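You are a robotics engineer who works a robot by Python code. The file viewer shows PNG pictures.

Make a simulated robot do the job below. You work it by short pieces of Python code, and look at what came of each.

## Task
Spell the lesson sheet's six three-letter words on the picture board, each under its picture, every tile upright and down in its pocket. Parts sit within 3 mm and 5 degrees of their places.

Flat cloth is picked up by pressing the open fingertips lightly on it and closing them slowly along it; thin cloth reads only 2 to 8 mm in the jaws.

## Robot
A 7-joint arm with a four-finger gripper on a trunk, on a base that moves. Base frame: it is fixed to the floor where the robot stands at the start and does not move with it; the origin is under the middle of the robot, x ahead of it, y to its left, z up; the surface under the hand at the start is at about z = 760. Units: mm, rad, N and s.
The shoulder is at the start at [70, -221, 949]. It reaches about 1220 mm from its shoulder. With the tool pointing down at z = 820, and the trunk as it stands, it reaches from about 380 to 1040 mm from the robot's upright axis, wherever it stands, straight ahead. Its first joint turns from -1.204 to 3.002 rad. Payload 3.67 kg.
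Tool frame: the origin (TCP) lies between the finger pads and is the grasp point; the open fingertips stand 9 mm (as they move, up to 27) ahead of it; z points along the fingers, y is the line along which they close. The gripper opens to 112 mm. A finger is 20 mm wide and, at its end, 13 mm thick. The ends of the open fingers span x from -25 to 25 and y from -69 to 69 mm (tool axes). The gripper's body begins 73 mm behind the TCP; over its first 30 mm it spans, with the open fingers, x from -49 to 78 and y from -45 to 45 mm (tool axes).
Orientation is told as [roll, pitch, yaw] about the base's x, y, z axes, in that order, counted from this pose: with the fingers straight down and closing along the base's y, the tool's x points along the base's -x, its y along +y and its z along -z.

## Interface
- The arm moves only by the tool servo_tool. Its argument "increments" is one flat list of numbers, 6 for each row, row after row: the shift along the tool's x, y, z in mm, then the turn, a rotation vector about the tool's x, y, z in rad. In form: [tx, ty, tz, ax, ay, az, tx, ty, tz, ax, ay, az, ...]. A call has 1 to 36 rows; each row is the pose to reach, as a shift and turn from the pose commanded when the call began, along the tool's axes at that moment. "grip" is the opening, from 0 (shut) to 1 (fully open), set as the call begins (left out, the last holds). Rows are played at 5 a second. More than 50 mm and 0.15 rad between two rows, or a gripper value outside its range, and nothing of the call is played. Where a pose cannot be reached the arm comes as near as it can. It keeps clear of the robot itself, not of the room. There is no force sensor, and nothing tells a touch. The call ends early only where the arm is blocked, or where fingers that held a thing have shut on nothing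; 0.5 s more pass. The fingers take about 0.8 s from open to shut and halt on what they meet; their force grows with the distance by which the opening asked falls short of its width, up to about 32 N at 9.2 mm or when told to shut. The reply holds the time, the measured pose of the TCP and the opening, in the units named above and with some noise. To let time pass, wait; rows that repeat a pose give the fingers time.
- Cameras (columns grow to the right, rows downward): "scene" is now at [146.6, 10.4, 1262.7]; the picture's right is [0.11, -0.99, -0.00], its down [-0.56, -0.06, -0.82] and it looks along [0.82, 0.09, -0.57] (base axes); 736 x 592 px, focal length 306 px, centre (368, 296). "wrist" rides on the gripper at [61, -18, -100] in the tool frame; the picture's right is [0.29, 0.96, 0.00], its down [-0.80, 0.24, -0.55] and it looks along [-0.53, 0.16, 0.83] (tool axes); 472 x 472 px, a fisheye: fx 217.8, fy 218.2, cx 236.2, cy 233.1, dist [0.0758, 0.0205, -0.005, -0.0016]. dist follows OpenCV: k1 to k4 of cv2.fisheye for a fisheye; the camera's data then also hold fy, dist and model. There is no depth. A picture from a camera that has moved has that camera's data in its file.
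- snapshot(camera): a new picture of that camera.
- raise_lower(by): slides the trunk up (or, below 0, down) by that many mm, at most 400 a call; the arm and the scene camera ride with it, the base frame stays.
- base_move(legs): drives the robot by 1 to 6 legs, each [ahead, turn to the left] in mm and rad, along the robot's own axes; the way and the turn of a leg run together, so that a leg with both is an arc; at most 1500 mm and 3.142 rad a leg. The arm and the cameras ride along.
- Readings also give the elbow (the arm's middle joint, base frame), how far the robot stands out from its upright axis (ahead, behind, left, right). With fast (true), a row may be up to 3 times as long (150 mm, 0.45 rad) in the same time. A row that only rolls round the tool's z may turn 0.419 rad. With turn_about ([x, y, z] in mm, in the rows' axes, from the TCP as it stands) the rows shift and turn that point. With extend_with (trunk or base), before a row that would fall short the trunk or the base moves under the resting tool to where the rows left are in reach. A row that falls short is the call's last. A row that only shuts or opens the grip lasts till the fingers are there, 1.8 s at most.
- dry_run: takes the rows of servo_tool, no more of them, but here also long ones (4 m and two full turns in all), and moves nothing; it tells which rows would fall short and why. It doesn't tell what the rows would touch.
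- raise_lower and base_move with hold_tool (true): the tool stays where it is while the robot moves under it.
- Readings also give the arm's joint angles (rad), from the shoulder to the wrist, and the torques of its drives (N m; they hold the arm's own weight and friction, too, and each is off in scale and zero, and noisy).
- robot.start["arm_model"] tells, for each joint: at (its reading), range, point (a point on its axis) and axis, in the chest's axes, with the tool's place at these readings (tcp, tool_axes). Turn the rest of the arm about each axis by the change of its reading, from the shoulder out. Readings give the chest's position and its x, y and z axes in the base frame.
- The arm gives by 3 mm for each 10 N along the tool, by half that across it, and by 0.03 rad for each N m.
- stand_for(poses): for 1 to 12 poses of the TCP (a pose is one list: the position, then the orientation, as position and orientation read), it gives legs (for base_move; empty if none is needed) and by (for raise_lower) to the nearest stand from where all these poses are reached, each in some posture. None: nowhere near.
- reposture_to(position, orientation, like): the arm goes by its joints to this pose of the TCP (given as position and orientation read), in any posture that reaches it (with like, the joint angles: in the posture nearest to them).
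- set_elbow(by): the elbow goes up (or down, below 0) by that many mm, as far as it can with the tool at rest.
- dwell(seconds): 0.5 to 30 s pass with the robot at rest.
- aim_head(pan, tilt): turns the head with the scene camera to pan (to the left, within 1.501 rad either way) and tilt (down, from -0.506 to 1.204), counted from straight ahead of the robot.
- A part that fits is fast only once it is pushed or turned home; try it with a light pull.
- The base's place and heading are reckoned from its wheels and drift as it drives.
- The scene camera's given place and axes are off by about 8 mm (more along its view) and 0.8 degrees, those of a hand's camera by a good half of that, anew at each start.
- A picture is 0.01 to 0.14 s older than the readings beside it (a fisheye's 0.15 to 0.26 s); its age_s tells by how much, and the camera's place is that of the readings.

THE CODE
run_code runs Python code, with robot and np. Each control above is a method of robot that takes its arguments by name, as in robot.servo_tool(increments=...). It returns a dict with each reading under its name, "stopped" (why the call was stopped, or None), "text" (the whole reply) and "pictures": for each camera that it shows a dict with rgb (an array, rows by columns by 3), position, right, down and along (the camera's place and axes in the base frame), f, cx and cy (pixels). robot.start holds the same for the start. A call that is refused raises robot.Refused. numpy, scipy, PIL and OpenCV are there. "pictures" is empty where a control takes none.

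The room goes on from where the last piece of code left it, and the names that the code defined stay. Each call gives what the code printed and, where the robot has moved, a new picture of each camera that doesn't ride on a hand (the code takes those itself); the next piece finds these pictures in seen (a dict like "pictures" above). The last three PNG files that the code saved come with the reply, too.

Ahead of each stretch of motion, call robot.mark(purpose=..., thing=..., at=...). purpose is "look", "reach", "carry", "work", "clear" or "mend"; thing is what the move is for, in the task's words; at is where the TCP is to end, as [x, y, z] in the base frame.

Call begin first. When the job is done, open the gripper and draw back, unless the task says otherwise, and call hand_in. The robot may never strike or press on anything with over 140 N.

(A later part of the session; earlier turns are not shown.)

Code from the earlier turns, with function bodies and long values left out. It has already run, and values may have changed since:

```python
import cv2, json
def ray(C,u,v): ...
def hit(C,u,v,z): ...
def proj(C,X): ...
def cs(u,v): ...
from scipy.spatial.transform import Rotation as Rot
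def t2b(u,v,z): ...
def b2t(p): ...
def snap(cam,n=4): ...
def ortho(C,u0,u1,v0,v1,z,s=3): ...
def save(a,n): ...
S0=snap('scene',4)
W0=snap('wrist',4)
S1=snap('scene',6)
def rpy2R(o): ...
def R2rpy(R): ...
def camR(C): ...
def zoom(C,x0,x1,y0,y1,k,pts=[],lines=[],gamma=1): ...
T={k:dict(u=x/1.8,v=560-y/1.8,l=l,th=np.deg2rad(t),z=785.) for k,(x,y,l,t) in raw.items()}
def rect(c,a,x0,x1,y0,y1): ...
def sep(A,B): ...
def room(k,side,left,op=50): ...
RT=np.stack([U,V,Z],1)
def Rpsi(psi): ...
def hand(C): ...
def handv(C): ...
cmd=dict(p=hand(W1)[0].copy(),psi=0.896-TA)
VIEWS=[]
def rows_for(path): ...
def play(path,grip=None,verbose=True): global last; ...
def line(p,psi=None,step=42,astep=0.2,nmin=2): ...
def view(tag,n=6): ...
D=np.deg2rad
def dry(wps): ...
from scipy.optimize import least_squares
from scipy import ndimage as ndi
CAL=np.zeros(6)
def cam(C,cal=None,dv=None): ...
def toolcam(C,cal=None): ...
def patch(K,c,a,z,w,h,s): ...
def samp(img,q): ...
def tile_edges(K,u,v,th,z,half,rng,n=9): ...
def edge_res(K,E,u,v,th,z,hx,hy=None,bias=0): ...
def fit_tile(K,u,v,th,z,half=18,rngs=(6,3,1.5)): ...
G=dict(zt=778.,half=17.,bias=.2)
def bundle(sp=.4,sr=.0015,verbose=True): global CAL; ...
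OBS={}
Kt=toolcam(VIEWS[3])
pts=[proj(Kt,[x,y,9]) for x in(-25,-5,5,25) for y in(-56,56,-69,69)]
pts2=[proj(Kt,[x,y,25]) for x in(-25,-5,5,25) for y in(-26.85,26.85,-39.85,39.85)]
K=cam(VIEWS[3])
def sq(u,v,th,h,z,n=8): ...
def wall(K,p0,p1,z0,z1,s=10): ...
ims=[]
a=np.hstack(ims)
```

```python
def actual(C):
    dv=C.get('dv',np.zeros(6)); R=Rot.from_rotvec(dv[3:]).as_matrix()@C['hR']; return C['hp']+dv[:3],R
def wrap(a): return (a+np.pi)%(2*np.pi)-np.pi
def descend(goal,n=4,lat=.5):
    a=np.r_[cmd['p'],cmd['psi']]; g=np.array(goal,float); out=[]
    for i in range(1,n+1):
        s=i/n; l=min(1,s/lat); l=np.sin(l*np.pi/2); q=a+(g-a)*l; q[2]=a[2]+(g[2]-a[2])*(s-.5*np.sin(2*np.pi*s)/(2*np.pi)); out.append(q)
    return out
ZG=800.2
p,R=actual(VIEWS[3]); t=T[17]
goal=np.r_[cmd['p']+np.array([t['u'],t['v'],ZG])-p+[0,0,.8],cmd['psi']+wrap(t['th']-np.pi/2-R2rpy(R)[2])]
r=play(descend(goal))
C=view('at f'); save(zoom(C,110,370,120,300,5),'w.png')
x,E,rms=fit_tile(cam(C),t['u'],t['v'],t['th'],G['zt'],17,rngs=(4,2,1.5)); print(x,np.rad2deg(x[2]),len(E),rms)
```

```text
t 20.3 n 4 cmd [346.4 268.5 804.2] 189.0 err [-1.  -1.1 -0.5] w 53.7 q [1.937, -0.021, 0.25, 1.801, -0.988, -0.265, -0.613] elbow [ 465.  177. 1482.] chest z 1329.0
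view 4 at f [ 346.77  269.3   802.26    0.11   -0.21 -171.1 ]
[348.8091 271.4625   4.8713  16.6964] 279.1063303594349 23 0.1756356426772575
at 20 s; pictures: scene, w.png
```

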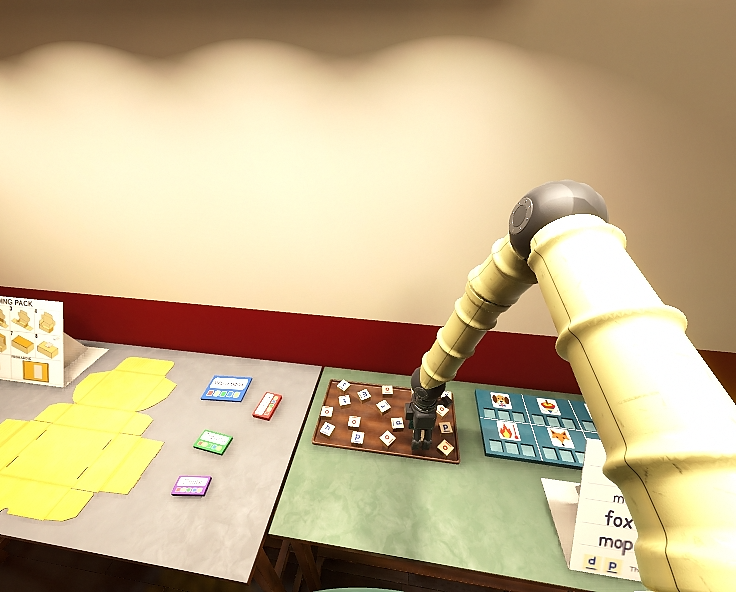

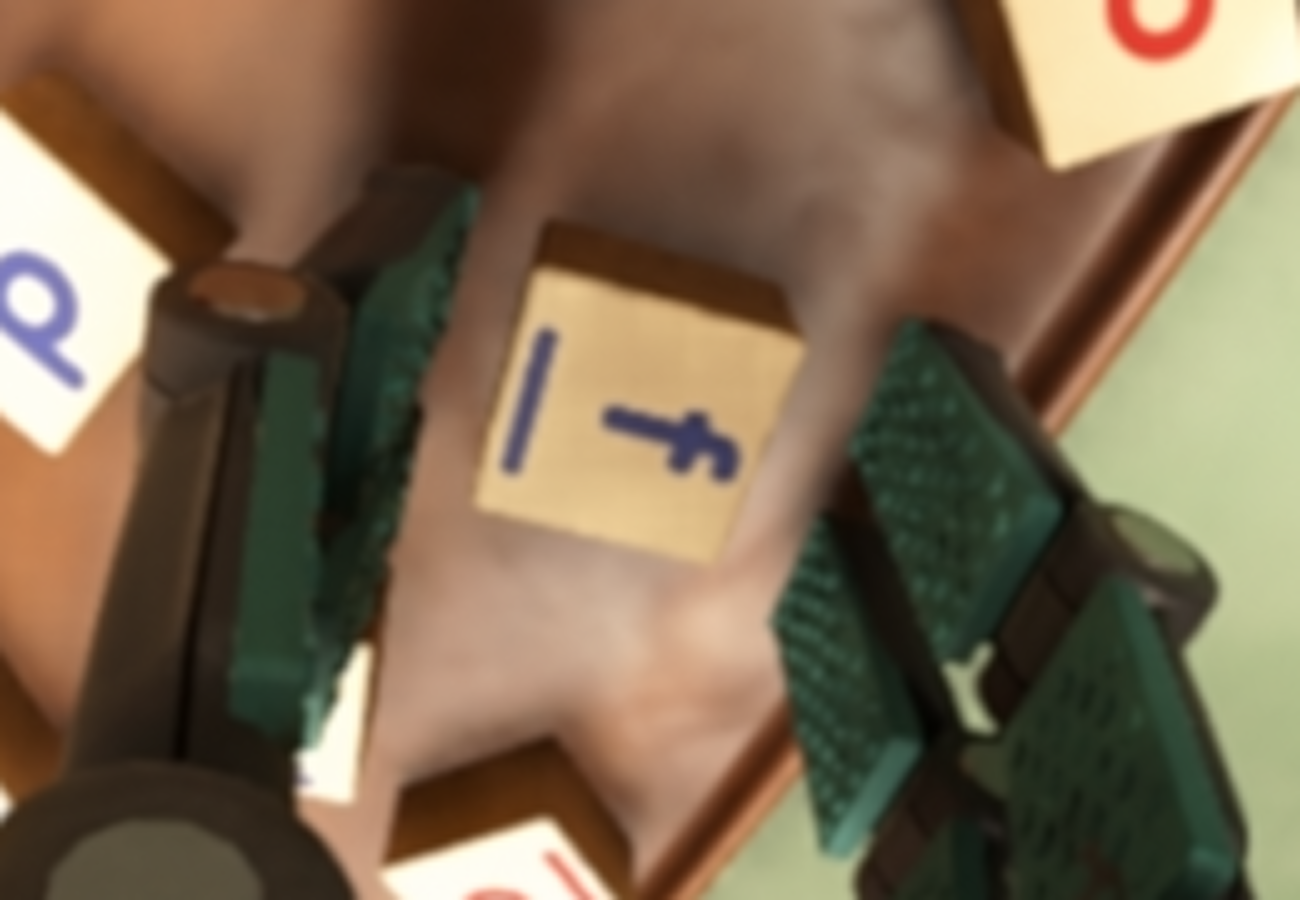

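```python
def samp3(img,q):
    q=q.astype(np.float32); return np.stack([ndi.map_coordinates(img[...,c],[q[...,1],q[...,0]],order=1,mode='constant',cval=np.nan) for c in range(3)],-1)
def find_edges(K,X,Nn,rng,test=None,thr=6):
    # X: points on an edge, Nn: outward normals (level). Gives pixel, px per mm, ok, colours inside/outside
    Tt=np.c_[-Nn[:,1],Nn[:,0],np.zeros(len(X))]
    q=proj(K,X); dt=proj(K,X+Tt*.1)-q; dn=(proj(K,X+Nn*.1)-q)*10
    m=np.c_[-dt[:,1],dt[:,0]]; m/=np.linalg.norm(m,axis=1,keepdims=True); m*=np.sign((m*dn).sum(1))[:,None]; sc=(m*dn).sum(1)
    tt=np.c_[-m[:,1],m[:,0]]; ss=np.arange(-rng-3,rng+3.01,.25)
    pr=np.mean([samp3(K['rgb'],q[:,None]+ss[None,:,None]*m[:,None]+o*tt[:,None]) for o in(-1,0,1)],0)
    g3=ndi.gaussian_filter1d(pr,2.,axis=1,order=1)*4; gm=np.linalg.norm(g3,axis=2)
    Q=q.copy(); ok=np.zeros(len(X),bool); ci=np.zeros((len(X),3)); co=ci.copy()
    for j in range(len(X)):
        if np.isnan(pr[j]).any() or np.hypot(q[j,0]-236,q[j,1]-233)>262: continue
        g=gm[j]; pk=[i for i in range(12,len(ss)-12) if g[i]>=g[i-1] and g[i]>g[i+1] and g[i]>thr and (test is None or test(pr[j,i-8],pr[j,i+9]))]
        if not pk: continue
        i=max(pk,key=lambda i:g[i]*np.exp(-.5*(ss[i]/rng)**2))
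        gg=g3[j,i-7:i+8]@g3[j,i]/g[i]; w=np.clip(gg-.4*g[i],0,None)
        Q[j]=q[j]+m[j]*(w*ss[i-7:i+8]).sum()/w.sum(); ok[j]=True; ci[j]=pr[j,i-9]; co[j]=pr[j,i+9]
    return Q,sc,ok,ci,co
def sqpts(u,v,th,z,half,n=9,fr=.75):
    e=np.repeat(np.arange(4),n); t=np.tile(np.linspace(-fr,fr,n),4)*half; a=th+e*np.pi/2
    Nn=np.c_[np.cos(a),np.sin(a),0*a]; return np.array([u,v,z])+Nn*half+np.c_[-Nn[:,1],Nn[:,0],0*a]*t[:,None],Nn,e
tiletest=lambda a,b: a[1]>105 and a[0]>=a[2] and a[1]>.74*a[0] and (a[1]-b[1]>20 or (a[1]-a[2])-(b[1]-b[2])>15)
def tile_edges(K,u,v,th,z,half,rng,n=9):
    X,Nn,e=sqpts(u,v,th,z,half,n); Q,sc,ok,ci,co=find_edges(K,X,Nn,rng,tiletest)
    return np.c_[e,Q,sc,ci[:,2]][ok]
def collect(vi,rngs=(2,1.5)):
    C=VIEWS[vi];K=cam(C);out={}
    for k,t in T.items():
        if C['state'][k]!='tray': continue
        x,E,rms=fit_tile(K,t['u'],t['v'],t['th'],G['zt'],17,rngs=rngs)
        if x is not None and min(np.bincount(E[:,0].astype(int),minlength=4))>=4 and rms<.25 and abs(x[3]-17.1)*E[:,3].mean()<.8: out[vi,k]=E
    return out
OBS={}
for vi in range(5): OBS.update(collect(vi,(3,1.5) if vi==4 else (1.5,1.5)))
print(len(OBS),[k for v,k in OBS if v==4])
bundle(sp=.6,sr=.002)
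A=np.vstack([np.c_[E[:,4],edge_res(cam(VIEWS[v]),E,T[k]['u'],T[k]['v'],T[k]['th'],G['zt'],17),E[:,3]] for (v,k),E in OBS.items()])
for lo in range(80,255,20):
    m=(A[:,0]>=lo)&(A[:,0]<lo+20)
    if m.sum(): print(lo,m.sum(),A[m,1].mean().round(2),A[m,1].std().round(2),A[m,2].mean().round(2))
```

```text
62 [2, 3, 7, 8, 13, 16, 17, 18]
[ -1.3315  -2.2655   0.0504  -0.0108  -0.004    0.0008 782.4373  16.7249  16.7354   0.4002] 
 [0.8176 0.9851 2.9993 0.0013 0.0013 0.0075 3.0589 0.0409 0.0406 0.0174] 
 [[-0.0654 -0.1251 -0.1145  0.0021 -0.001   0.0014]
 [ 0.1898  0.2848 -0.0922  0.0002 -0.001   0.    ]
 [-0.1219 -0.2512 -0.7671 -0.0033 -0.0017  0.0013]
 [ 0.2686  0.7636  0.4132  0.0001  0.0007 -0.0022]
 [-0.2696 -0.6205  0.5001 -0.0011  0.0003 -0.0006]] rms px 0.1608338934433004
100 3 -0.05 0.39 0.96
120 34 -0.2 0.23 1.68
140 67 -0.14 0.27 1.53
160 67 0.25 0.25 1.12
180 171 0.23 0.24 0.85
200 539 0.22 0.16 0.55
220 1163 0.26 0.14 0.53
240 154 0.3 0.17 0.5
at 20 s; pictures: none, as the robot has not moved
```

```python
def locate(vi,skip=()):
    C=VIEWS[vi]; O={k:E for (v,k),E in collect(vi,(3,1.5)).items() if k not in skip}
    def f(dv):
        K=cam(C,None,dv)
        return np.concatenate([edge_res(K,E,T[k]['u'],T[k]['v'],T[k]['th'],G['zt'],G['half'],None,G['bias'])/.5 for k,E in O.items()]+[dv/np.r_[[.6]*3,[.002]*3]])
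    o=least_squares(f,np.zeros(6),loss='soft_l1',f_scale=2,x_scale='jac'); C['dv']=o.x
    p,R=actual(C); print(' located',len(O),p.round(2),np.rad2deg(R2rpy(R)).round(2),'minus cmd',(p-C['cmd'][:3]).round(2),'dv',o.x[:3].round(2))
    for k,E in O.items(): OBS[vi,k]=E
    return p,R
p,R=actual(VIEWS[4]); print(p)
r=play([np.r_[cmd['p']+np.array([t['u'],t['v'],800.6])-p,cmd['psi']]])
r=play([np.r_[cmd['p'],cmd['psi']]],grip=26/112)
T[17]['at']='hand'
C=view('grip f'); locate(5); save(zoom(C,110,370,120,300,5),'w.png')
```

```text
[346.5018 268.6839 802.7556]
t 20.8 n 1 cmd [348.  270.7 802.1] 189.0 err [-1.2 -0.8  0.9] w 53.7 q [1.936, -0.016, 0.248, 1.798, -0.988, -0.265, -0.614] elbow [ 466.  180. 1480.] chest z 1329.0
t 21.6 n 1 cmd [348.  270.7 802.1] 189.0 err [-1.3 -0.8  0.6] w 33.8 q [1.936, -0.021, 0.246, 1.798, -0.988, -0.267, -0.613] elbow [ 466.  176. 1481.] chest z 1329.0
view 5 grip f [ 347.99  269.93  802.49    0.01    0.01 -171.13]
 located 6 [348.46 270.5  800.  ] [   0.06    0.04 -171.16] minus cmd [ 0.5  -0.18 -2.09] dv [ 0.47  0.58 -2.49]
at 22 s; pictures: scene, w.png
```

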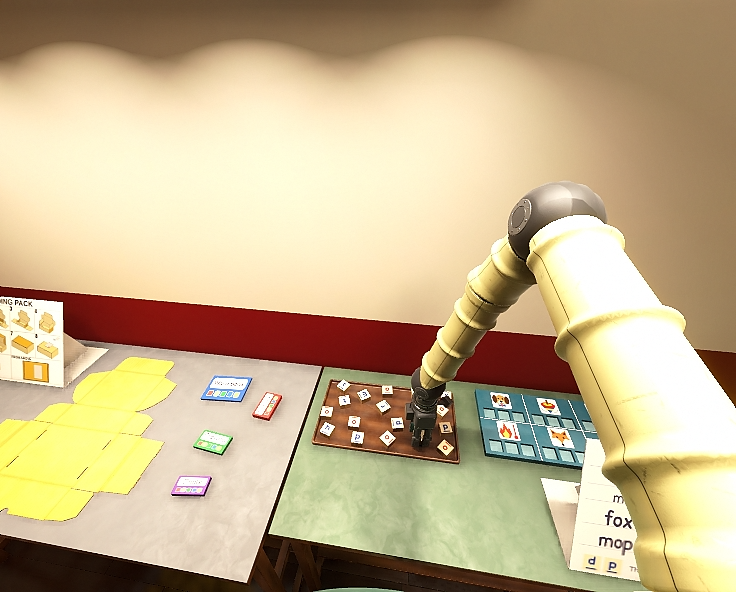

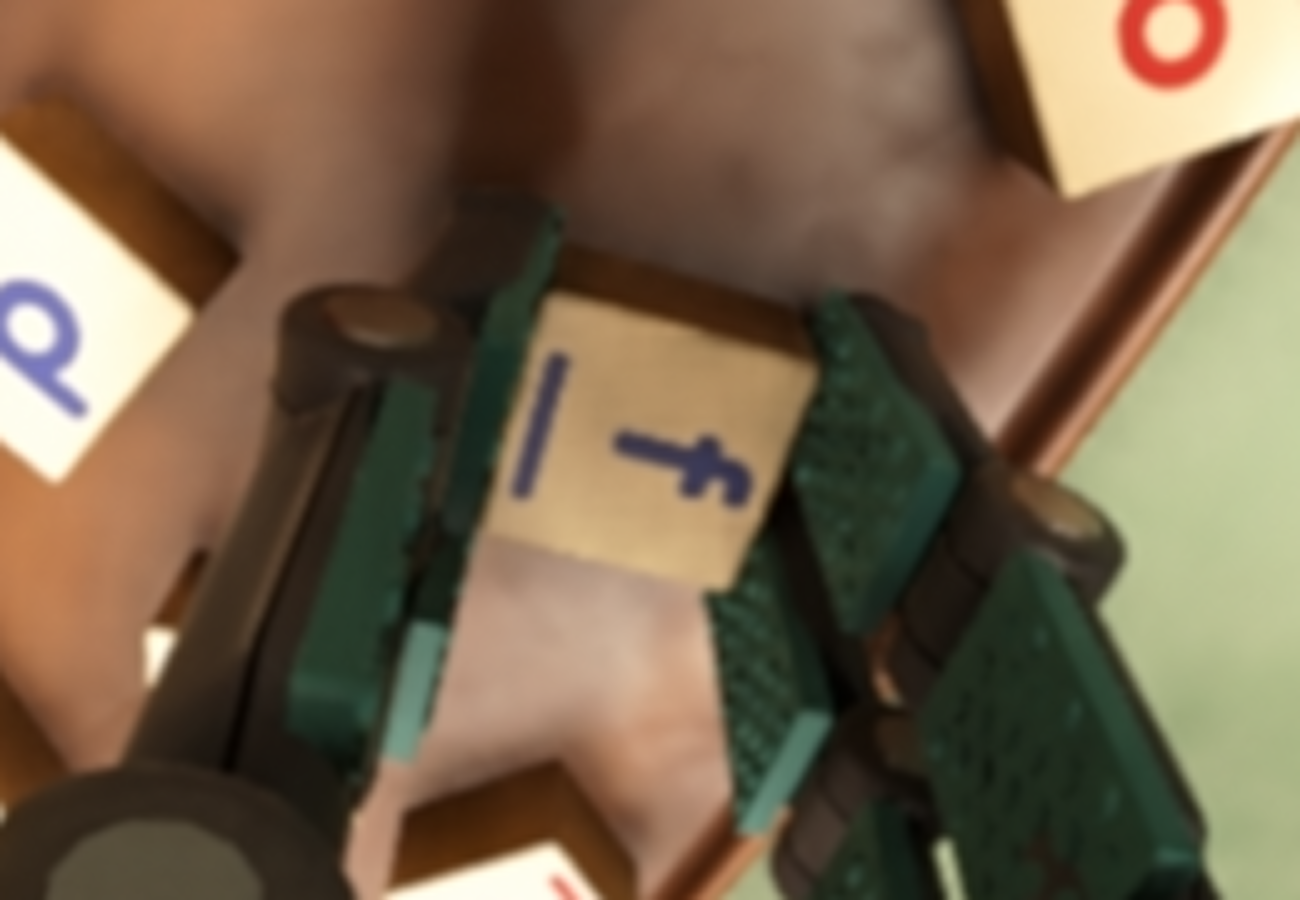

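```python
def tri(rays):
    A=sum(np.eye(3)-np.outer(d,d) for p,d in rays); b=sum((np.eye(3)-np.outer(d,d))@p for p,d in rays); return np.linalg.solve(A,b)
K0=cam(VIEWS[0])
print('tent top left',tri([(K0['position'],ray(K0,65,51.5)),(b2t(S1['position']),RT.T@ray(S1,586,438))]),'plate',hit(K0,115,77,758),'strut',hit(K0,93,70,760))
def sm(x): x=np.clip(x,0,1); return x*x*(3-2*x)
def resample(Cv,step=47,astep=.146):
    d=np.diff(Cv,axis=0); m=np.maximum(np.linalg.norm(d[:,:3],axis=1)/step,np.abs(d[:,3])/astep); S=np.r_[0,np.cumsum(m)]
    for n in range(2,60):
        w=np.minimum(1,np.minimum(.42*np.arange(1,n+1),.3*np.arange(n,0,-1)))
        if w.sum()>=S[-1]: break
    s=np.cumsum(w)/w.sum()*S[-1]
    return [np.array([np.interp(x,S,Cv[:,j]) for j in range(4)]) for x in s]
def arc(goal,zc=860,up=22,down=8):
    a=np.r_[cmd['p'],cmd['psi']]; g=np.array(goal,float)
    a1=a+[0,0,up,0]; g1=g+[0,0,down,0]; c1=a.copy(); c2=g.copy(); c1[2]=c2[2]=(zc-(a1[2]+g1[2])/8)/.75
    if up==0: c1=a+(c2-a)/2
    if down==0: c2=g+(c1-g)/2; c2[2]=g[2]
    s=np.linspace(0,1,300)[:,None]; B=(1-s)**3*a1+3*s*(1-s)**2*c1+3*s*s*(1-s)*c2+s**3*g1
    return resample(np.vstack([a,B,g]))
robot.mark(purpose='carry',thing='tile f',at=[float(x) for x in t2b(717,271,802)])
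path=arc([630,285,880,D(25)],zc=865,down=0); print(np.array(path).round(1)[[0,1,2,3,4,-3,-2,-1]])
r=play(path)
C=view('way'); save(zoom(C,0,472,0,360,3),'w.png')
```

```text
tent top left [ 652.9635  163.1191 1041.2205] plate [676.0919 205.3107 758.    ] strut [755.3632 195.498  760.    ]
[[348.  270.7 821.    3.3]
 [357.6 271.2 842.7   3.2]
 [371.3 271.9 851.5   3.1]
 [385.1 272.6 857.1   2.9]
 [398.9 273.3 861.3   2.8]
 [617.6 284.4 880.    0.6]
 [625.9 284.8 880.    0.5]
 [630.  285.  880.    0.4]]
t 26.7 n 23 cmd [630. 285. 880.] 25.0 err [ 1.1  1.5 -0.8] w 33.8 q [2.107, 0.173, -0.154, 1.859, 0.171, -0.241, 0.78] elbow [ 580.  143. 1558.] chest z 1328.6
view 6 way [631.07 285.87 878.7   -0.1   -0.22  24.65]
at 27 s; pictures: scene, w.png
```

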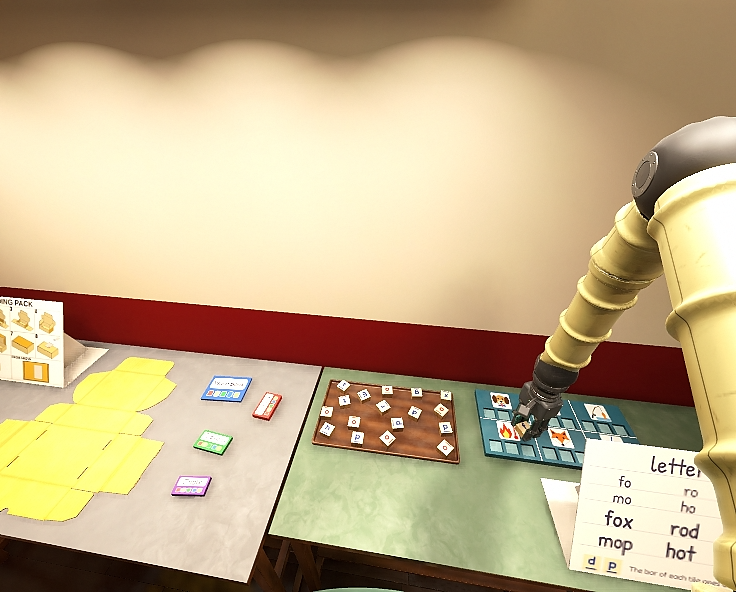

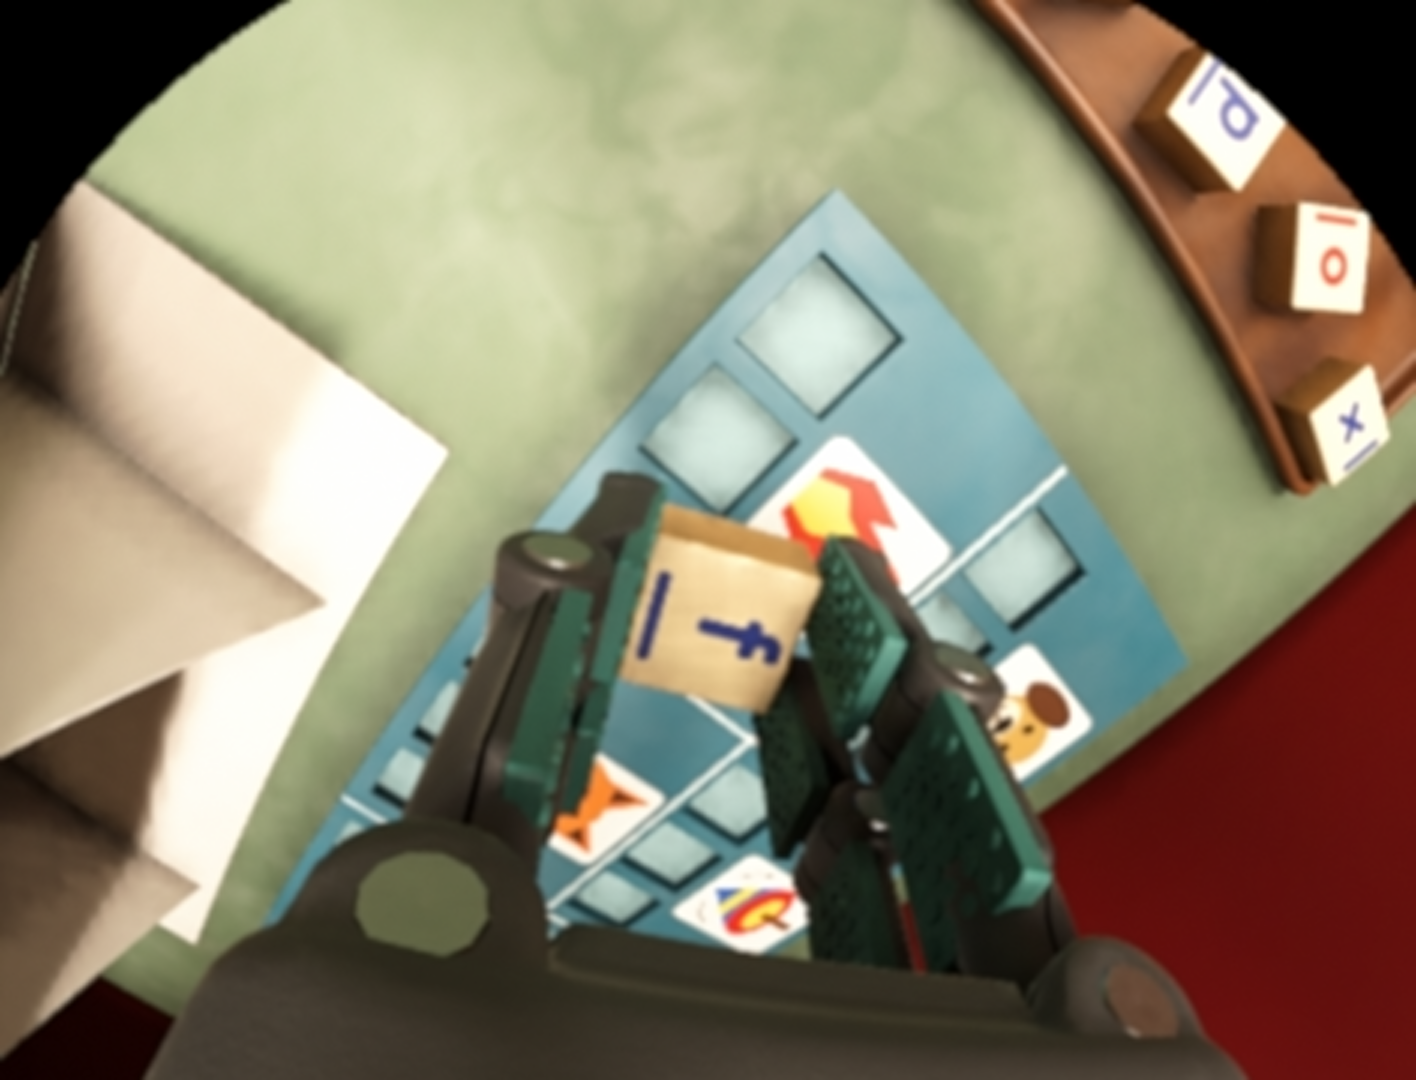

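```python
locate(6)
K6=cam(VIEWS[6]);K1=cam(VIEWS[1])
save(np.hstack([patch(K,(640,365),0,772,120,125,4) for K in(K6,K1)]),'b.png')
```

```text
located 1 [630.26 285.37 878.6 ] [-0.14 -0.18 24.79] minus cmd [ 0.26  0.37 -1.4 ] dv [-0.81 -0.5  -0.1 ]
at 27 s; pictures: b.png
```

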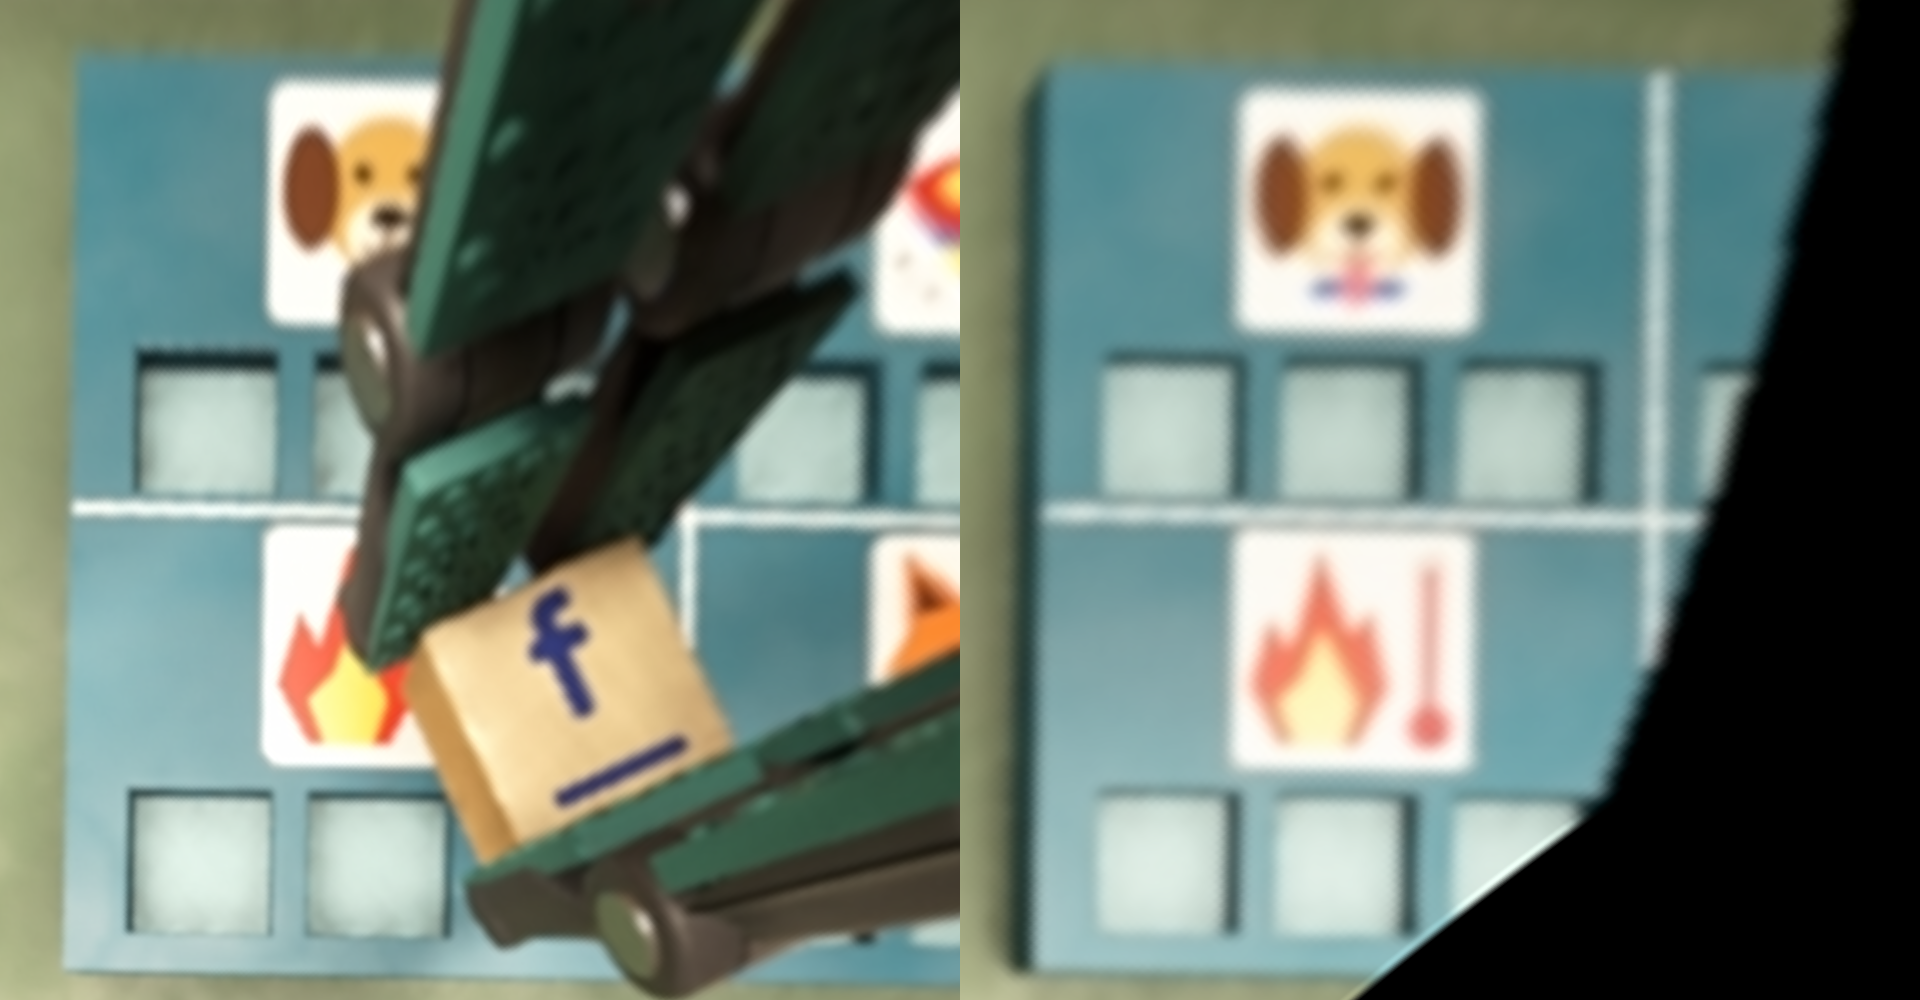

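```python
path=arc([719.3,271.6,827,D(-.8)],zc=866,up=0); print(np.array(path).round(1))
r=play(path)
C=view('hover'); save(zoom(C,0,472,0,360,3),'w.png')
save(patch(cam(C),(700,345),0,774,175,125,4),'b.png')
```

```text
[[640.4 283.4 878.7   0.4]
 [661.2 280.3 875.6   0.3]
 [685.9 276.6 870.    0.2]
 [708.2 273.3 858.8   0. ]
 [719.1 271.6 839.   -0. ]
 [719.3 271.6 827.   -0. ]]
t 28.5 n 6 cmd [719.3 271.6 827. ] -0.8 err [2.1 0.1 0.6] w 33.8 q [2.012, 0.291, -0.218, 1.777, 0.333, -0.229, 0.937] elbow [ 643.  148. 1509.] chest z 1328.6
view 7 hover [719.45 271.69 827.04  -0.07  -0.15  -0.68]
at 29 s; pictures: scene, w.png, b.png
```

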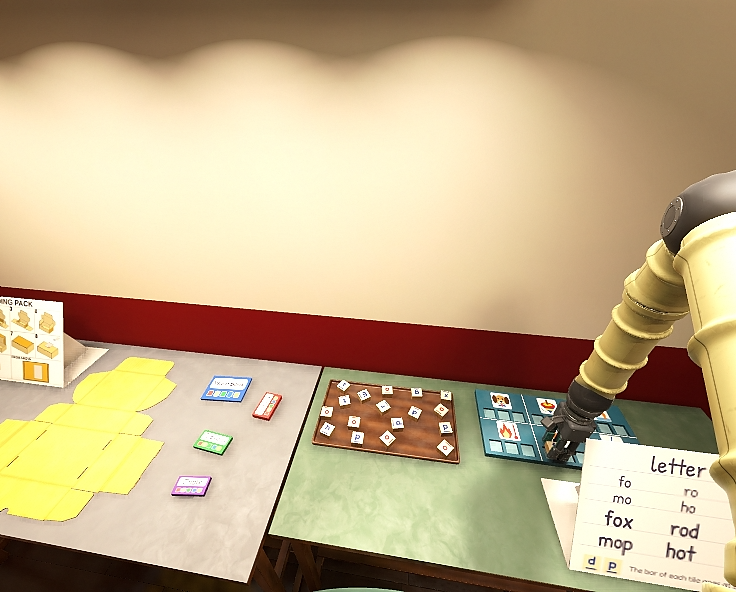

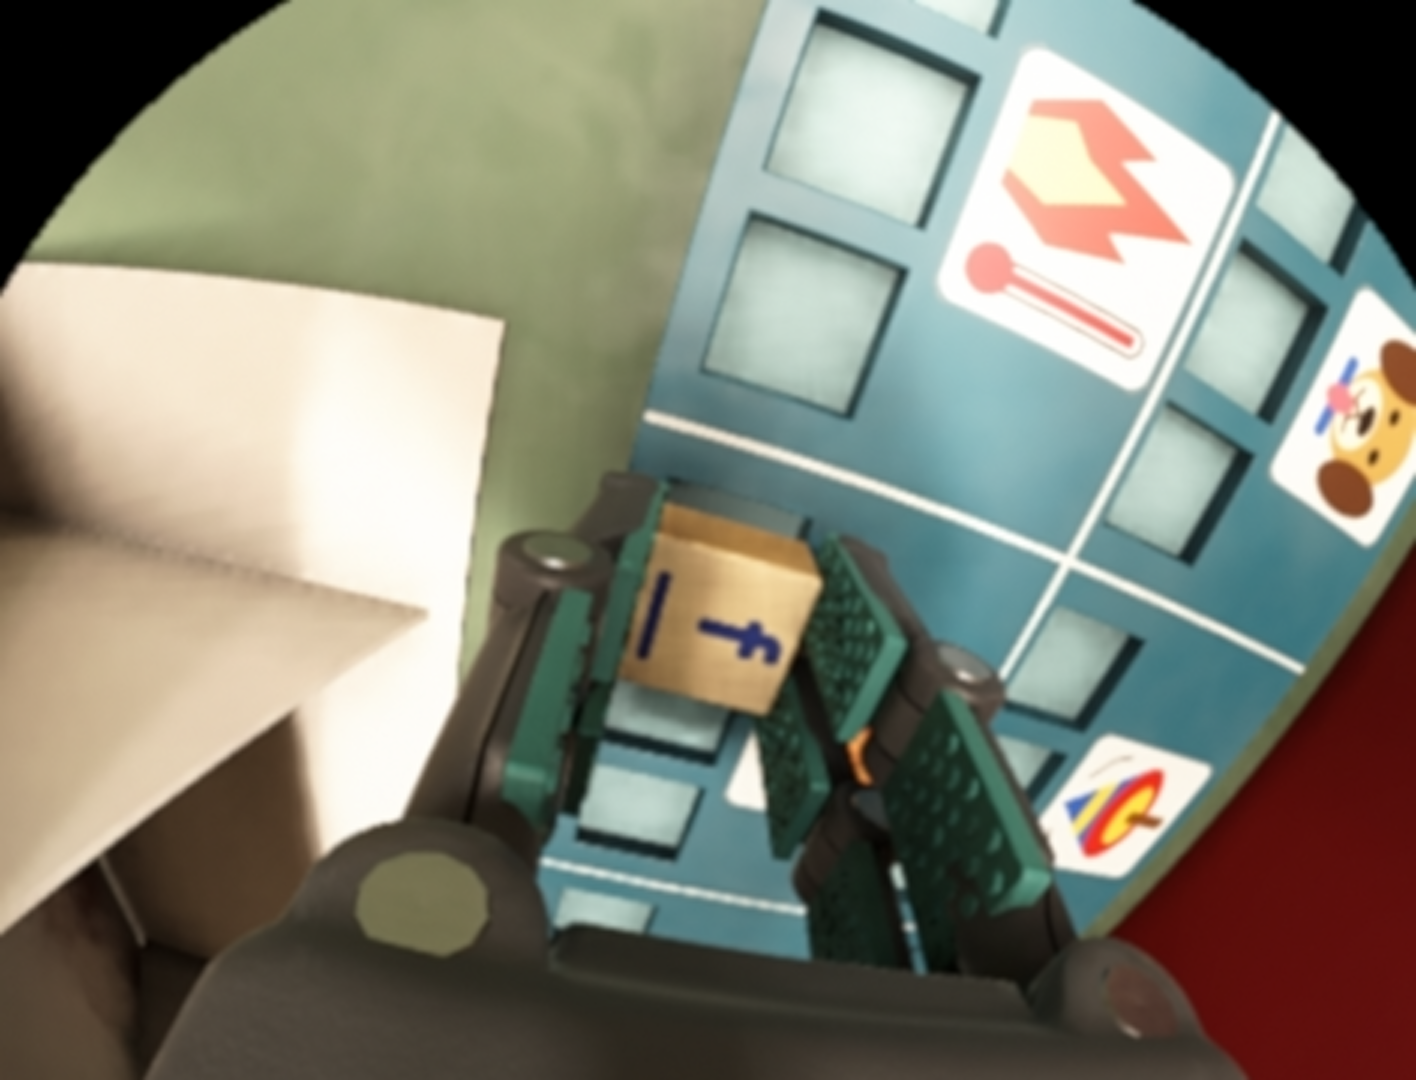

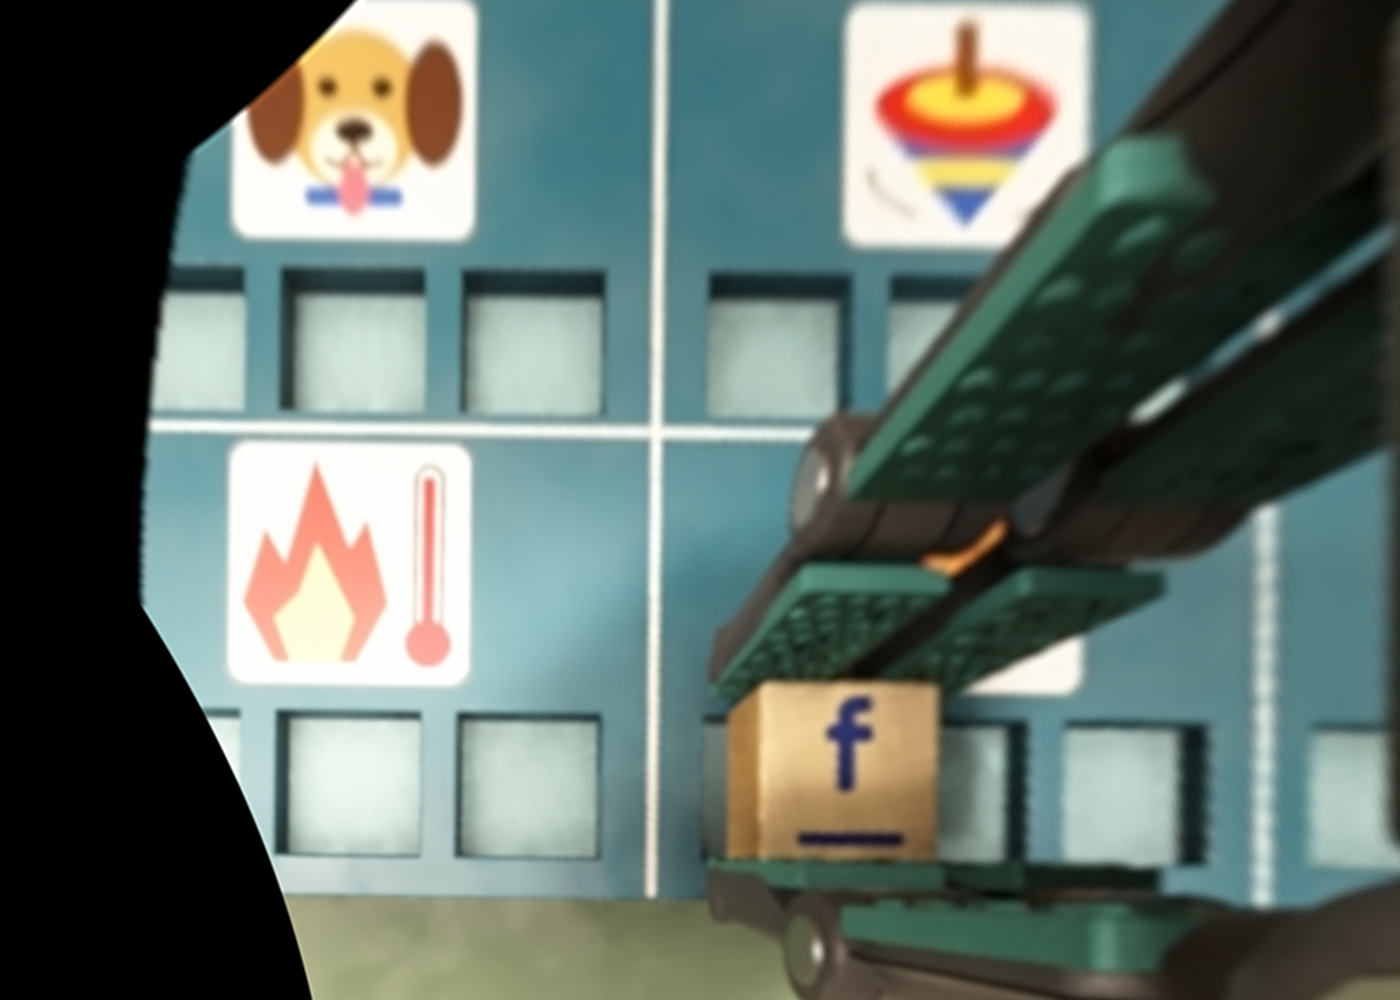

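```python
def polymask(pts,k=3):
    m=np.zeros((472,472),np.uint8); cv2.fillPoly(m,[np.round(np.array(pts)/k).astype(np.int32)],1); return m
MH=polymask([(598,470),(672,470),(675,500),(810,535),(830,530),(890,545),(895,580),(945,640),(1005,660),(1010,730),(1060,850),(1085,930),(1150,940),(1200,1020),(1416,1200),(1416,1416),(0,1416),(130,1070),(200,965),(290,915),(330,850),(400,812),(490,620),(490,540),(560,525),(598,500)])
MO=polymask([(130,520),(250,505),(370,440),(450,450),(435,700),(395,740),(400,815),(520,830),(555,920),(1010,975),(910,800),(1020,620),(1080,640),(1170,760),(1245,810),(1160,950),(1416,1200),(1416,1416),(0,1416),(130,1070),(260,920),(175,790)])
# shape: pocket pitch, word pitch, row pitch, pocket half, card b, card half, card a off, line b, line a off
B=dict(pose=np.array([569.5,274.3,D(-.8),774.]),sh=np.array([44.5,151,110,18,55,30,0,88,0.]),ex=np.array([0.,0.,.3,0.,-7.,0.]))  # ex: bias wall, bias lip, bias card, print z, floor z, bias floor
WORD={'hot':(0,0),'fox':(1,0),'mop':(2,0),'dog':(0,1),'top':(1,1),'rod':(2,1)}
def b2w(ab,z,pose=None):
    pose=B['pose'] if pose is None else pose; c,s_=np.cos(pose[2]),np.sin(pose[2]); ab=np.asarray(ab,float)
    return np.stack([pose[0]+c*ab[...,0]-s_*ab[...,1],pose[1]+s_*ab[...,0]+c*ab[...,1],0*ab[...,0]+pose[3]+z],-1)
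def pocket(w,i): c,r_=WORD[w]; return b2w([B['sh'][0]*i+B['sh'][1]*c,B['sh'][2]*r_],0)
teal=lambda b: b[2]>b[0]+12 and b[1]>b[0]+8 and b[2]>.93*b[1]
def viewmask(C):
    K=cam(C); m=(MO if C['read']['width']>90 else MH).copy()
    if 38<C['read']['width']<=90: m=cv2.dilate(m,np.ones((13,45),np.uint8))
    for k,st in C['state'].items():
        if isinstance(st,tuple):
            p=pocket(*st); q=proj(K,np.vstack([sq(p[0],p[1],B['pose'][2],18,p[2]+dz) for dz in(0,14)]))
            cv2.fillConvexPoly(m,cv2.convexHull(np.round(q).astype(np.int32)),1)
    return cv2.dilate(m,np.ones((7,7),np.uint8))
def board_edges(C,rng):
    K=cam(C); M=viewmask(C); sh=B['sh']; ba=B['pose'][2]; out=[]
    def vis(X):
        q=np.round(proj(K,X)).astype(int); ins=(q>=5).all(1)&(q<467).all(1); q=q.clip(0,471); return ins&(M[q[:,1],q[:,0]]==0)
    def add(Q,sc,ok,e,coef,cls):
        for j in np.where(ok)[0]: out.append(np.r_[Q[j],sc[j],e,cls,coef])
    I=np.eye(9)
    for c in range(3):
        for r_ in range(2):
            for i in range(4):
                ca=I[0]*i+I[1]*c if i<3 else I[0]+I[1]*c+I[6]; cb=I[2]*r_+(I[4] if i==3 else 0); h=I[3] if i<3 else I[5]
                p=b2w([ca@sh,cb@sh],0 if i<3 else B['ex'][3]); X,Nn,ee=sqpts(p[0],p[1],ba,p[2],h@sh,6 if i<3 else 9,.7)
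                vv=vis(X)
                for e in range(4):
                    m=(ee==e)&vv
                    if not m.any(): continue
                    coef=[ca,cb,-ca,-cb][e]+h; x=X[m]; n=Nn[m]
                    if i==3:
                        if e==1 and r_==0: continue
                        Q,sc,ok,_,_=find_edges(K,x,n,rng,lambda a,b:teal(b) and a[0]>b[0]+45); add(Q,sc,ok,e,coef,2); continue
                    d=x-K['position']; wv=(d*n).sum(1)/-d[:,2]*-B['ex'][4]
                    if wv.mean()>0:
                        Q,sc,ok,_,_=find_edges(K,x,n,rng,lambda a,b:teal(b) and a[1]<b[1]-12); add(Q,sc,ok&(wv*sc>2.6),e,coef,0)
                        Q,sc,ok,_,_=find_edges(K,x+[0,0,B['ex'][4]],n,rng,lambda a,b:a[0]>b[0]+35); add(Q,sc,ok&(wv*sc>2.6),e,coef,4)
                    else:
                        Q,sc,ok,_,_=find_edges(K,x,n,rng,lambda a,b:teal(b) and a[0]>b[0]+20); add(Q,sc,ok&(wv<-1.)&((e!=3)|(r_==0)|(sc>1.)),e,coef,1)
    g=K['rgb'][...,0]
    for e,coef,ts in[(1,I[7],np.arange(-25,415,5.)),(0,I[0]+.5*I[1]+I[8],np.arange(-20,195,5.)),(0,I[0]+1.5*I[1]+I[8],np.arange(-20,195,5.))]:
        if e==1: ts=ts[[min(abs(t-sh[0]-sh[1]*c) for c in range(3))>34 and min(abs(t-sh[0]-sh[1]*c) for c in(.5,1.5))>7 for t in ts]]
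        else: ts=ts[np.abs(ts-sh[7])>7]
        ab=np.c_[ts,0*ts+coef@sh] if e==1 else np.c_[0*ts+coef@sh,ts]; X=b2w(ab,B['ex'][3]); X=X[vis(X)]
        a=ba+e*np.pi/2; n=np.array([np.cos(a),np.sin(a),0]); tt=np.array([-n[1],n[0],0])
        for x in X:
            q=proj(K,x); dt=proj(K,x+tt*.1)-q; dn=(proj(K,x+n*.1)-q)*10; dt/=np.linalg.norm(dt); m=np.array([-dt[1],dt[0]]); m*=np.sign(m@dn)
            if np.hypot(q[0]-236,q[1]-233)>260 or (e==1 and m@dn<.8): continue
            ss=np.arange(-rng-4,rng+4.01,.25); pr=np.mean([samp(g,q+ss[:,None]*m+o*dt) for o in(-1.5,-.5,.5,1.5)],0)
            if np.isnan(pr).any(): continue
            i=np.argmax(ndi.gaussian_filter1d(pr,3)); lo=max(pr[:i+1].min(),pr[i:].min())
            if abs(ss[i])>rng or pr[i]-lo<35: continue
            w=np.clip(pr-lo-.4*(pr[i]-lo),0,None)*(np.abs(ss-ss[i])<3.2); out.append(np.r_[q+m*(w@ss)/w.sum(),m@dn,e,3,coef])
    return np.array(out)
def board_res(K,E,pose,sh,ex):
    cls=E[:,4].astype(int); z=pose[3]+np.array([0,0,ex[3],ex[3],ex[4]])[cls]
    X=hit(K,E[:,0],E[:,1],z); a=pose[2]+E[:,3]*np.pi/2
    return ((X[:,0]-pose[0])*np.cos(a)+(X[:,1]-pose[1])*np.sin(a)-E[:,5:]@sh)*E[:,2]-np.array([ex[0],ex[1],ex[2],0,ex[5]])[cls]
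BOBS={}
def bundle(sp=.8,sr=.002):
    global CAL
    vs=sorted({v for v,k in OBS}|set(BOBS)); ks=sorted({k for v,k in OBS}); N=28
    x0=np.r_[CAL,G['zt'],G['half'],G['bias'],B['pose'],B['sh'],B['ex'],np.ravel([VIEWS[v].get('dv',np.zeros(6)) for v in vs]),np.ravel([[T[k]['u'],T[k]['v'],T[k]['th']] for k in ks])]
    TE={v:(np.vstack([E for (w,k),E in OBS.items() if w==v]),np.concatenate([[ks.index(k)]*len(E) for (w,k),E in OBS.items() if w==v])) for v in {v for v,k in OBS}}
    def f(x):
        dv=x[N:N+6*len(vs)].reshape(-1,6); tp=x[N+6*len(vs):].reshape(-1,3)
        Ks={v:cam(VIEWS[v],x[:6],dv[i]) for i,v in enumerate(vs)}
        R=[edge_res(Ks[v],E,*tp[ix].T,x[6],x[7],None,x[8]*np.clip((E[:,4]-130)/60,0,1))/.4 for v,(E,ix) in TE.items()]
        R+=[board_res(Ks[v],E,x[9:13],x[13:22],x[22:28])/.4 for v,E in BOBS.items()]
        return np.concatenate(R+[x[:3]/3,x[3:6]/.006,x[[22,23,24,25,27]]/.3,[(x[7]-17)/.05],(dv/np.r_[[sp]*3,[sr]*3]).ravel()])
    o=least_squares(f,x0,loss='soft_l1',f_scale=1.5,x_scale='jac',max_nfev=12); x=o.x
    sd=np.sqrt(np.diag(np.linalg.inv(o.jac.T@o.jac)))
    CAL=x[:6].copy(); G.update(zt=x[6],half=x[7],bias=x[8]); B.update(pose=x[9:13].copy(),sh=x[13:22].copy(),ex=x[22:28].copy())
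    dv=x[N:N+6*len(vs)].reshape(-1,6); tp=x[N+6*len(vs):].reshape(-1,3)
    for i,v in enumerate(vs): VIEWS[v]['dv']=dv[i]
    for i,k in enumerate(ks): T[k]['u'],T[k]['v'],T[k]['th']=tp[i]
    print('cal',x[:9],'\n sd',sd[:9],'\n',B,'\n sd',sd[9:28].round(2),'rms px',np.sqrt(np.mean(o.fun**2))*.4)
np.set_printoptions(precision=4,suppress=True,linewidth=170)
for it,rng in enumerate((2.5,1.5)):
    for v in(0,1,6,7):
        E=board_edges(VIEWS[v],rng if v>1 else 1.5)
        if it: E=E[np.abs(board_res(cam(VIEWS[v]),E,**B))<.7]
        BOBS[v]=E; print(v,np.bincount(E[:,4].astype(int)))
    bundle()
for v,C in enumerate(VIEWS): p,R=actual(C); print(v,(p-C['cmd'][:3]).round(2),np.rad2deg(wrap(R2rpy(R)-[0,0,C['cmd'][3]])).round(2),C['dv'][:3].round(2))
save(zoom(VIEWS[7],160,472,0,330,4,BOBS[7][:,:2]),'w.png')
```

```text
0 [  0  91 140  48]
1 [ 0 30 55 10]
6 [ 8  1 29 10  8]
7 [35 19 51 53 45]
cal [ -1.206   -2.0431   0.0392  -0.0109  -0.0037  -0.0026 783.4788  16.804    0.3503] 
 sd [0.4496 0.4772 2.9992 0.001  0.001  0.0034 3.0679 0.0359 0.016 ] 
 {'pose': array([570.3439, 274.4225,  -0.0094, 777.7234]), 'sh': array([ 43.4995, 147.4544, 107.514 ,  17.2908,  52.4148,  28.8823,  -0.1049,  85.0685,  -0.1891]), 'ex': array([-0.1421,  0.3706,  0.4492,  0.8161, -6.3389, -0.7685])} 
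 sd [0.47 0.48 0.   3.1  0.15 0.34 0.28 0.15 0.2  0.14 0.15 0.28 0.14 0.25 0.09 0.06 0.29 0.41 0.31] rms px 0.16824863399712064
0 [  0 100 141  44]
1 [ 0 32 54  9]
6 [ 7  1 28  9  7]
7 [33 34 73 52 39]
cal [ -1.2525  -1.8845   0.0374  -0.0107  -0.0035  -0.0035 783.4247  16.8069   0.3485] 
 sd [0.4483 0.4765 2.9992 0.001  0.001  0.0034 3.0671 0.0358 0.016 ] 
 {'pose': array([570.2756, 274.6148,  -0.0086, 777.5981]), 'sh': array([ 43.552 , 147.4335, 107.3422,  17.1072,  52.3328,  28.9578,  -0.0332,  84.8551,  -0.1319]), 'ex': array([ 0.0648,  0.39  ,  0.4329,  0.998 , -6.617 , -0.3602])} 
 sd [0.46 0.49 0.   3.1  0.13 0.34 0.27 0.1  0.19 0.11 0.08 0.27 0.1  0.2  0.08 0.05 0.26 0.42 0.29] rms px 0.1665999658845365
0 [-0.13  0.33  0.05] [-0.05 -0.01 -0.07] [-0.13  0.33  0.05]
1 [ 2.12  0.58 -0.23] [ 0.16 -0.04 -0.2 ] [0.82 0.19 0.06]
2 [ 1.92  0.92 -1.44] [ 0.43  0.02 -0.19] [-0.14 -0.44 -0.18]
3 [ 1.48  2.14 -2.75] [ 0.05 -0.27 -0.37] [0.01 0.47 1.11]
4 [-0.13 -0.01 -0.68] [ 0.15 -0.23 -0.17] [-0.5  -0.83  1.3 ]
5 [ 0.27 -0.38 -1.27] [ 0.06  0.03 -0.2 ] [ 0.25  0.37 -1.67]
6 [ 0.11  0.68 -1.26] [-0.07 -0.23 -0.2 ] [-0.96 -0.19  0.04]
7 [ 0.77  0.08 -0.81] [-0.07 -0.18  0.09] [ 0.62 -0.01 -0.84]
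at 29 s; pictures: w.png
```

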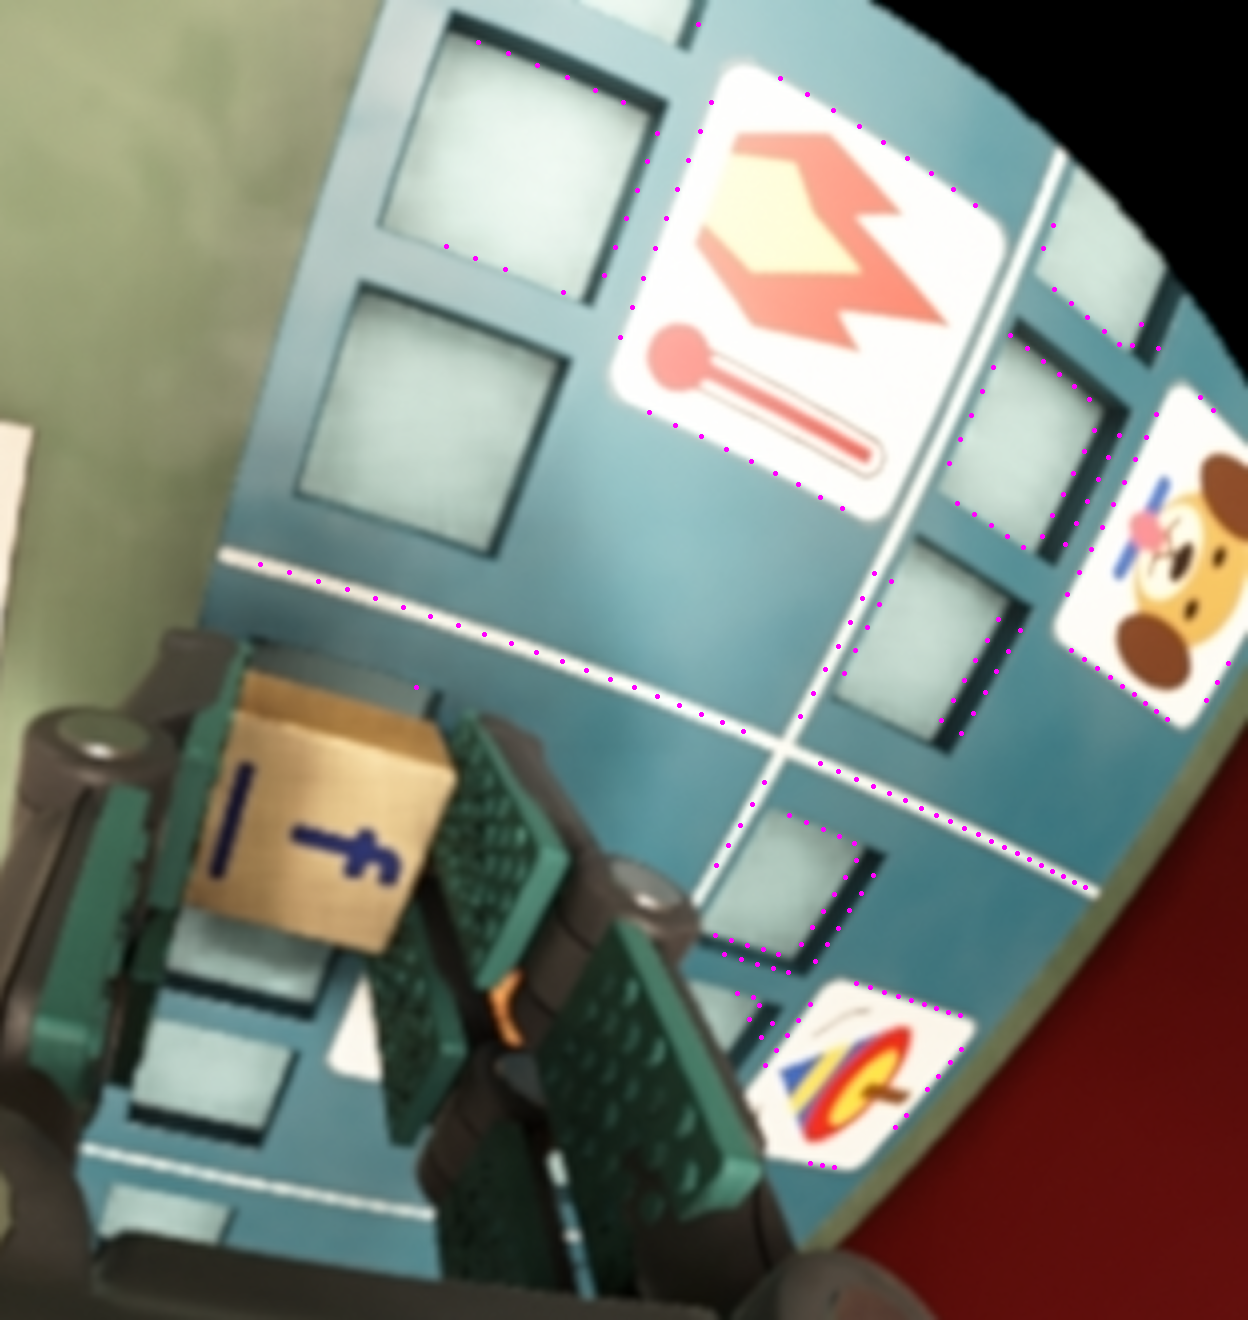

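```python
C=VIEWS[7];K=cam(C);ims=[]
def boxed(a,w,s,h,col=(255,0,255)):
    a=a.copy(); i0=int(round((w-h)*s-.5)); i1=int(round((w+h)*s-.5))
    for i in(i0,i1): a[i,::5]=col; a[::5,i]=col
    return a
for w,i in(('hot',1),('hot',2),('fox',0)):
    p=pocket(w,i); a=patch(K,p,B['pose'][2],p[2],26,26,10); ims.append(boxed(a,26,10,17.5))
    if w=='hot':
        xs=(np.arange(520)+.5)/10-26
        for nm,pr in(('u',a[160:360,:,1].mean(0)),('v',a[::-1,160:360,1].mean(1))):
            for gam in(1,2.2):
                g=np.gradient(ndi.gaussian_filter1d(pr**gam,2)); print(w,i,nm,gam,xs[40+np.argmin(g[40:110])].round(2),xs[410+np.argmax(g[410:460])].round(2))
Kt=toolcam(C); ims2=[]
for v in(5,6,7):
    Kt=toolcam(VIEWS[v]); ims2.append(boxed(patch(Kt,(0,0),0,17.4,26,26,10),26,10,17))
save(np.vstack([np.hstack(ims),np.hstack(ims2)]),'b.png')
```

```text
hot 1 u 1 -17.75 18.55
hot 1 u 2.2 -17.95 18.55
hot 1 v 1 -18.65 17.25
hot 1 v 2.2 -18.65 17.45
hot 2 u 1 -17.55 18.25
hot 2 u 2.2 -17.75 18.35
hot 2 v 1 -18.85 17.15
hot 2 v 2.2 -18.85 17.45
at 29 s; pictures: b.png
```

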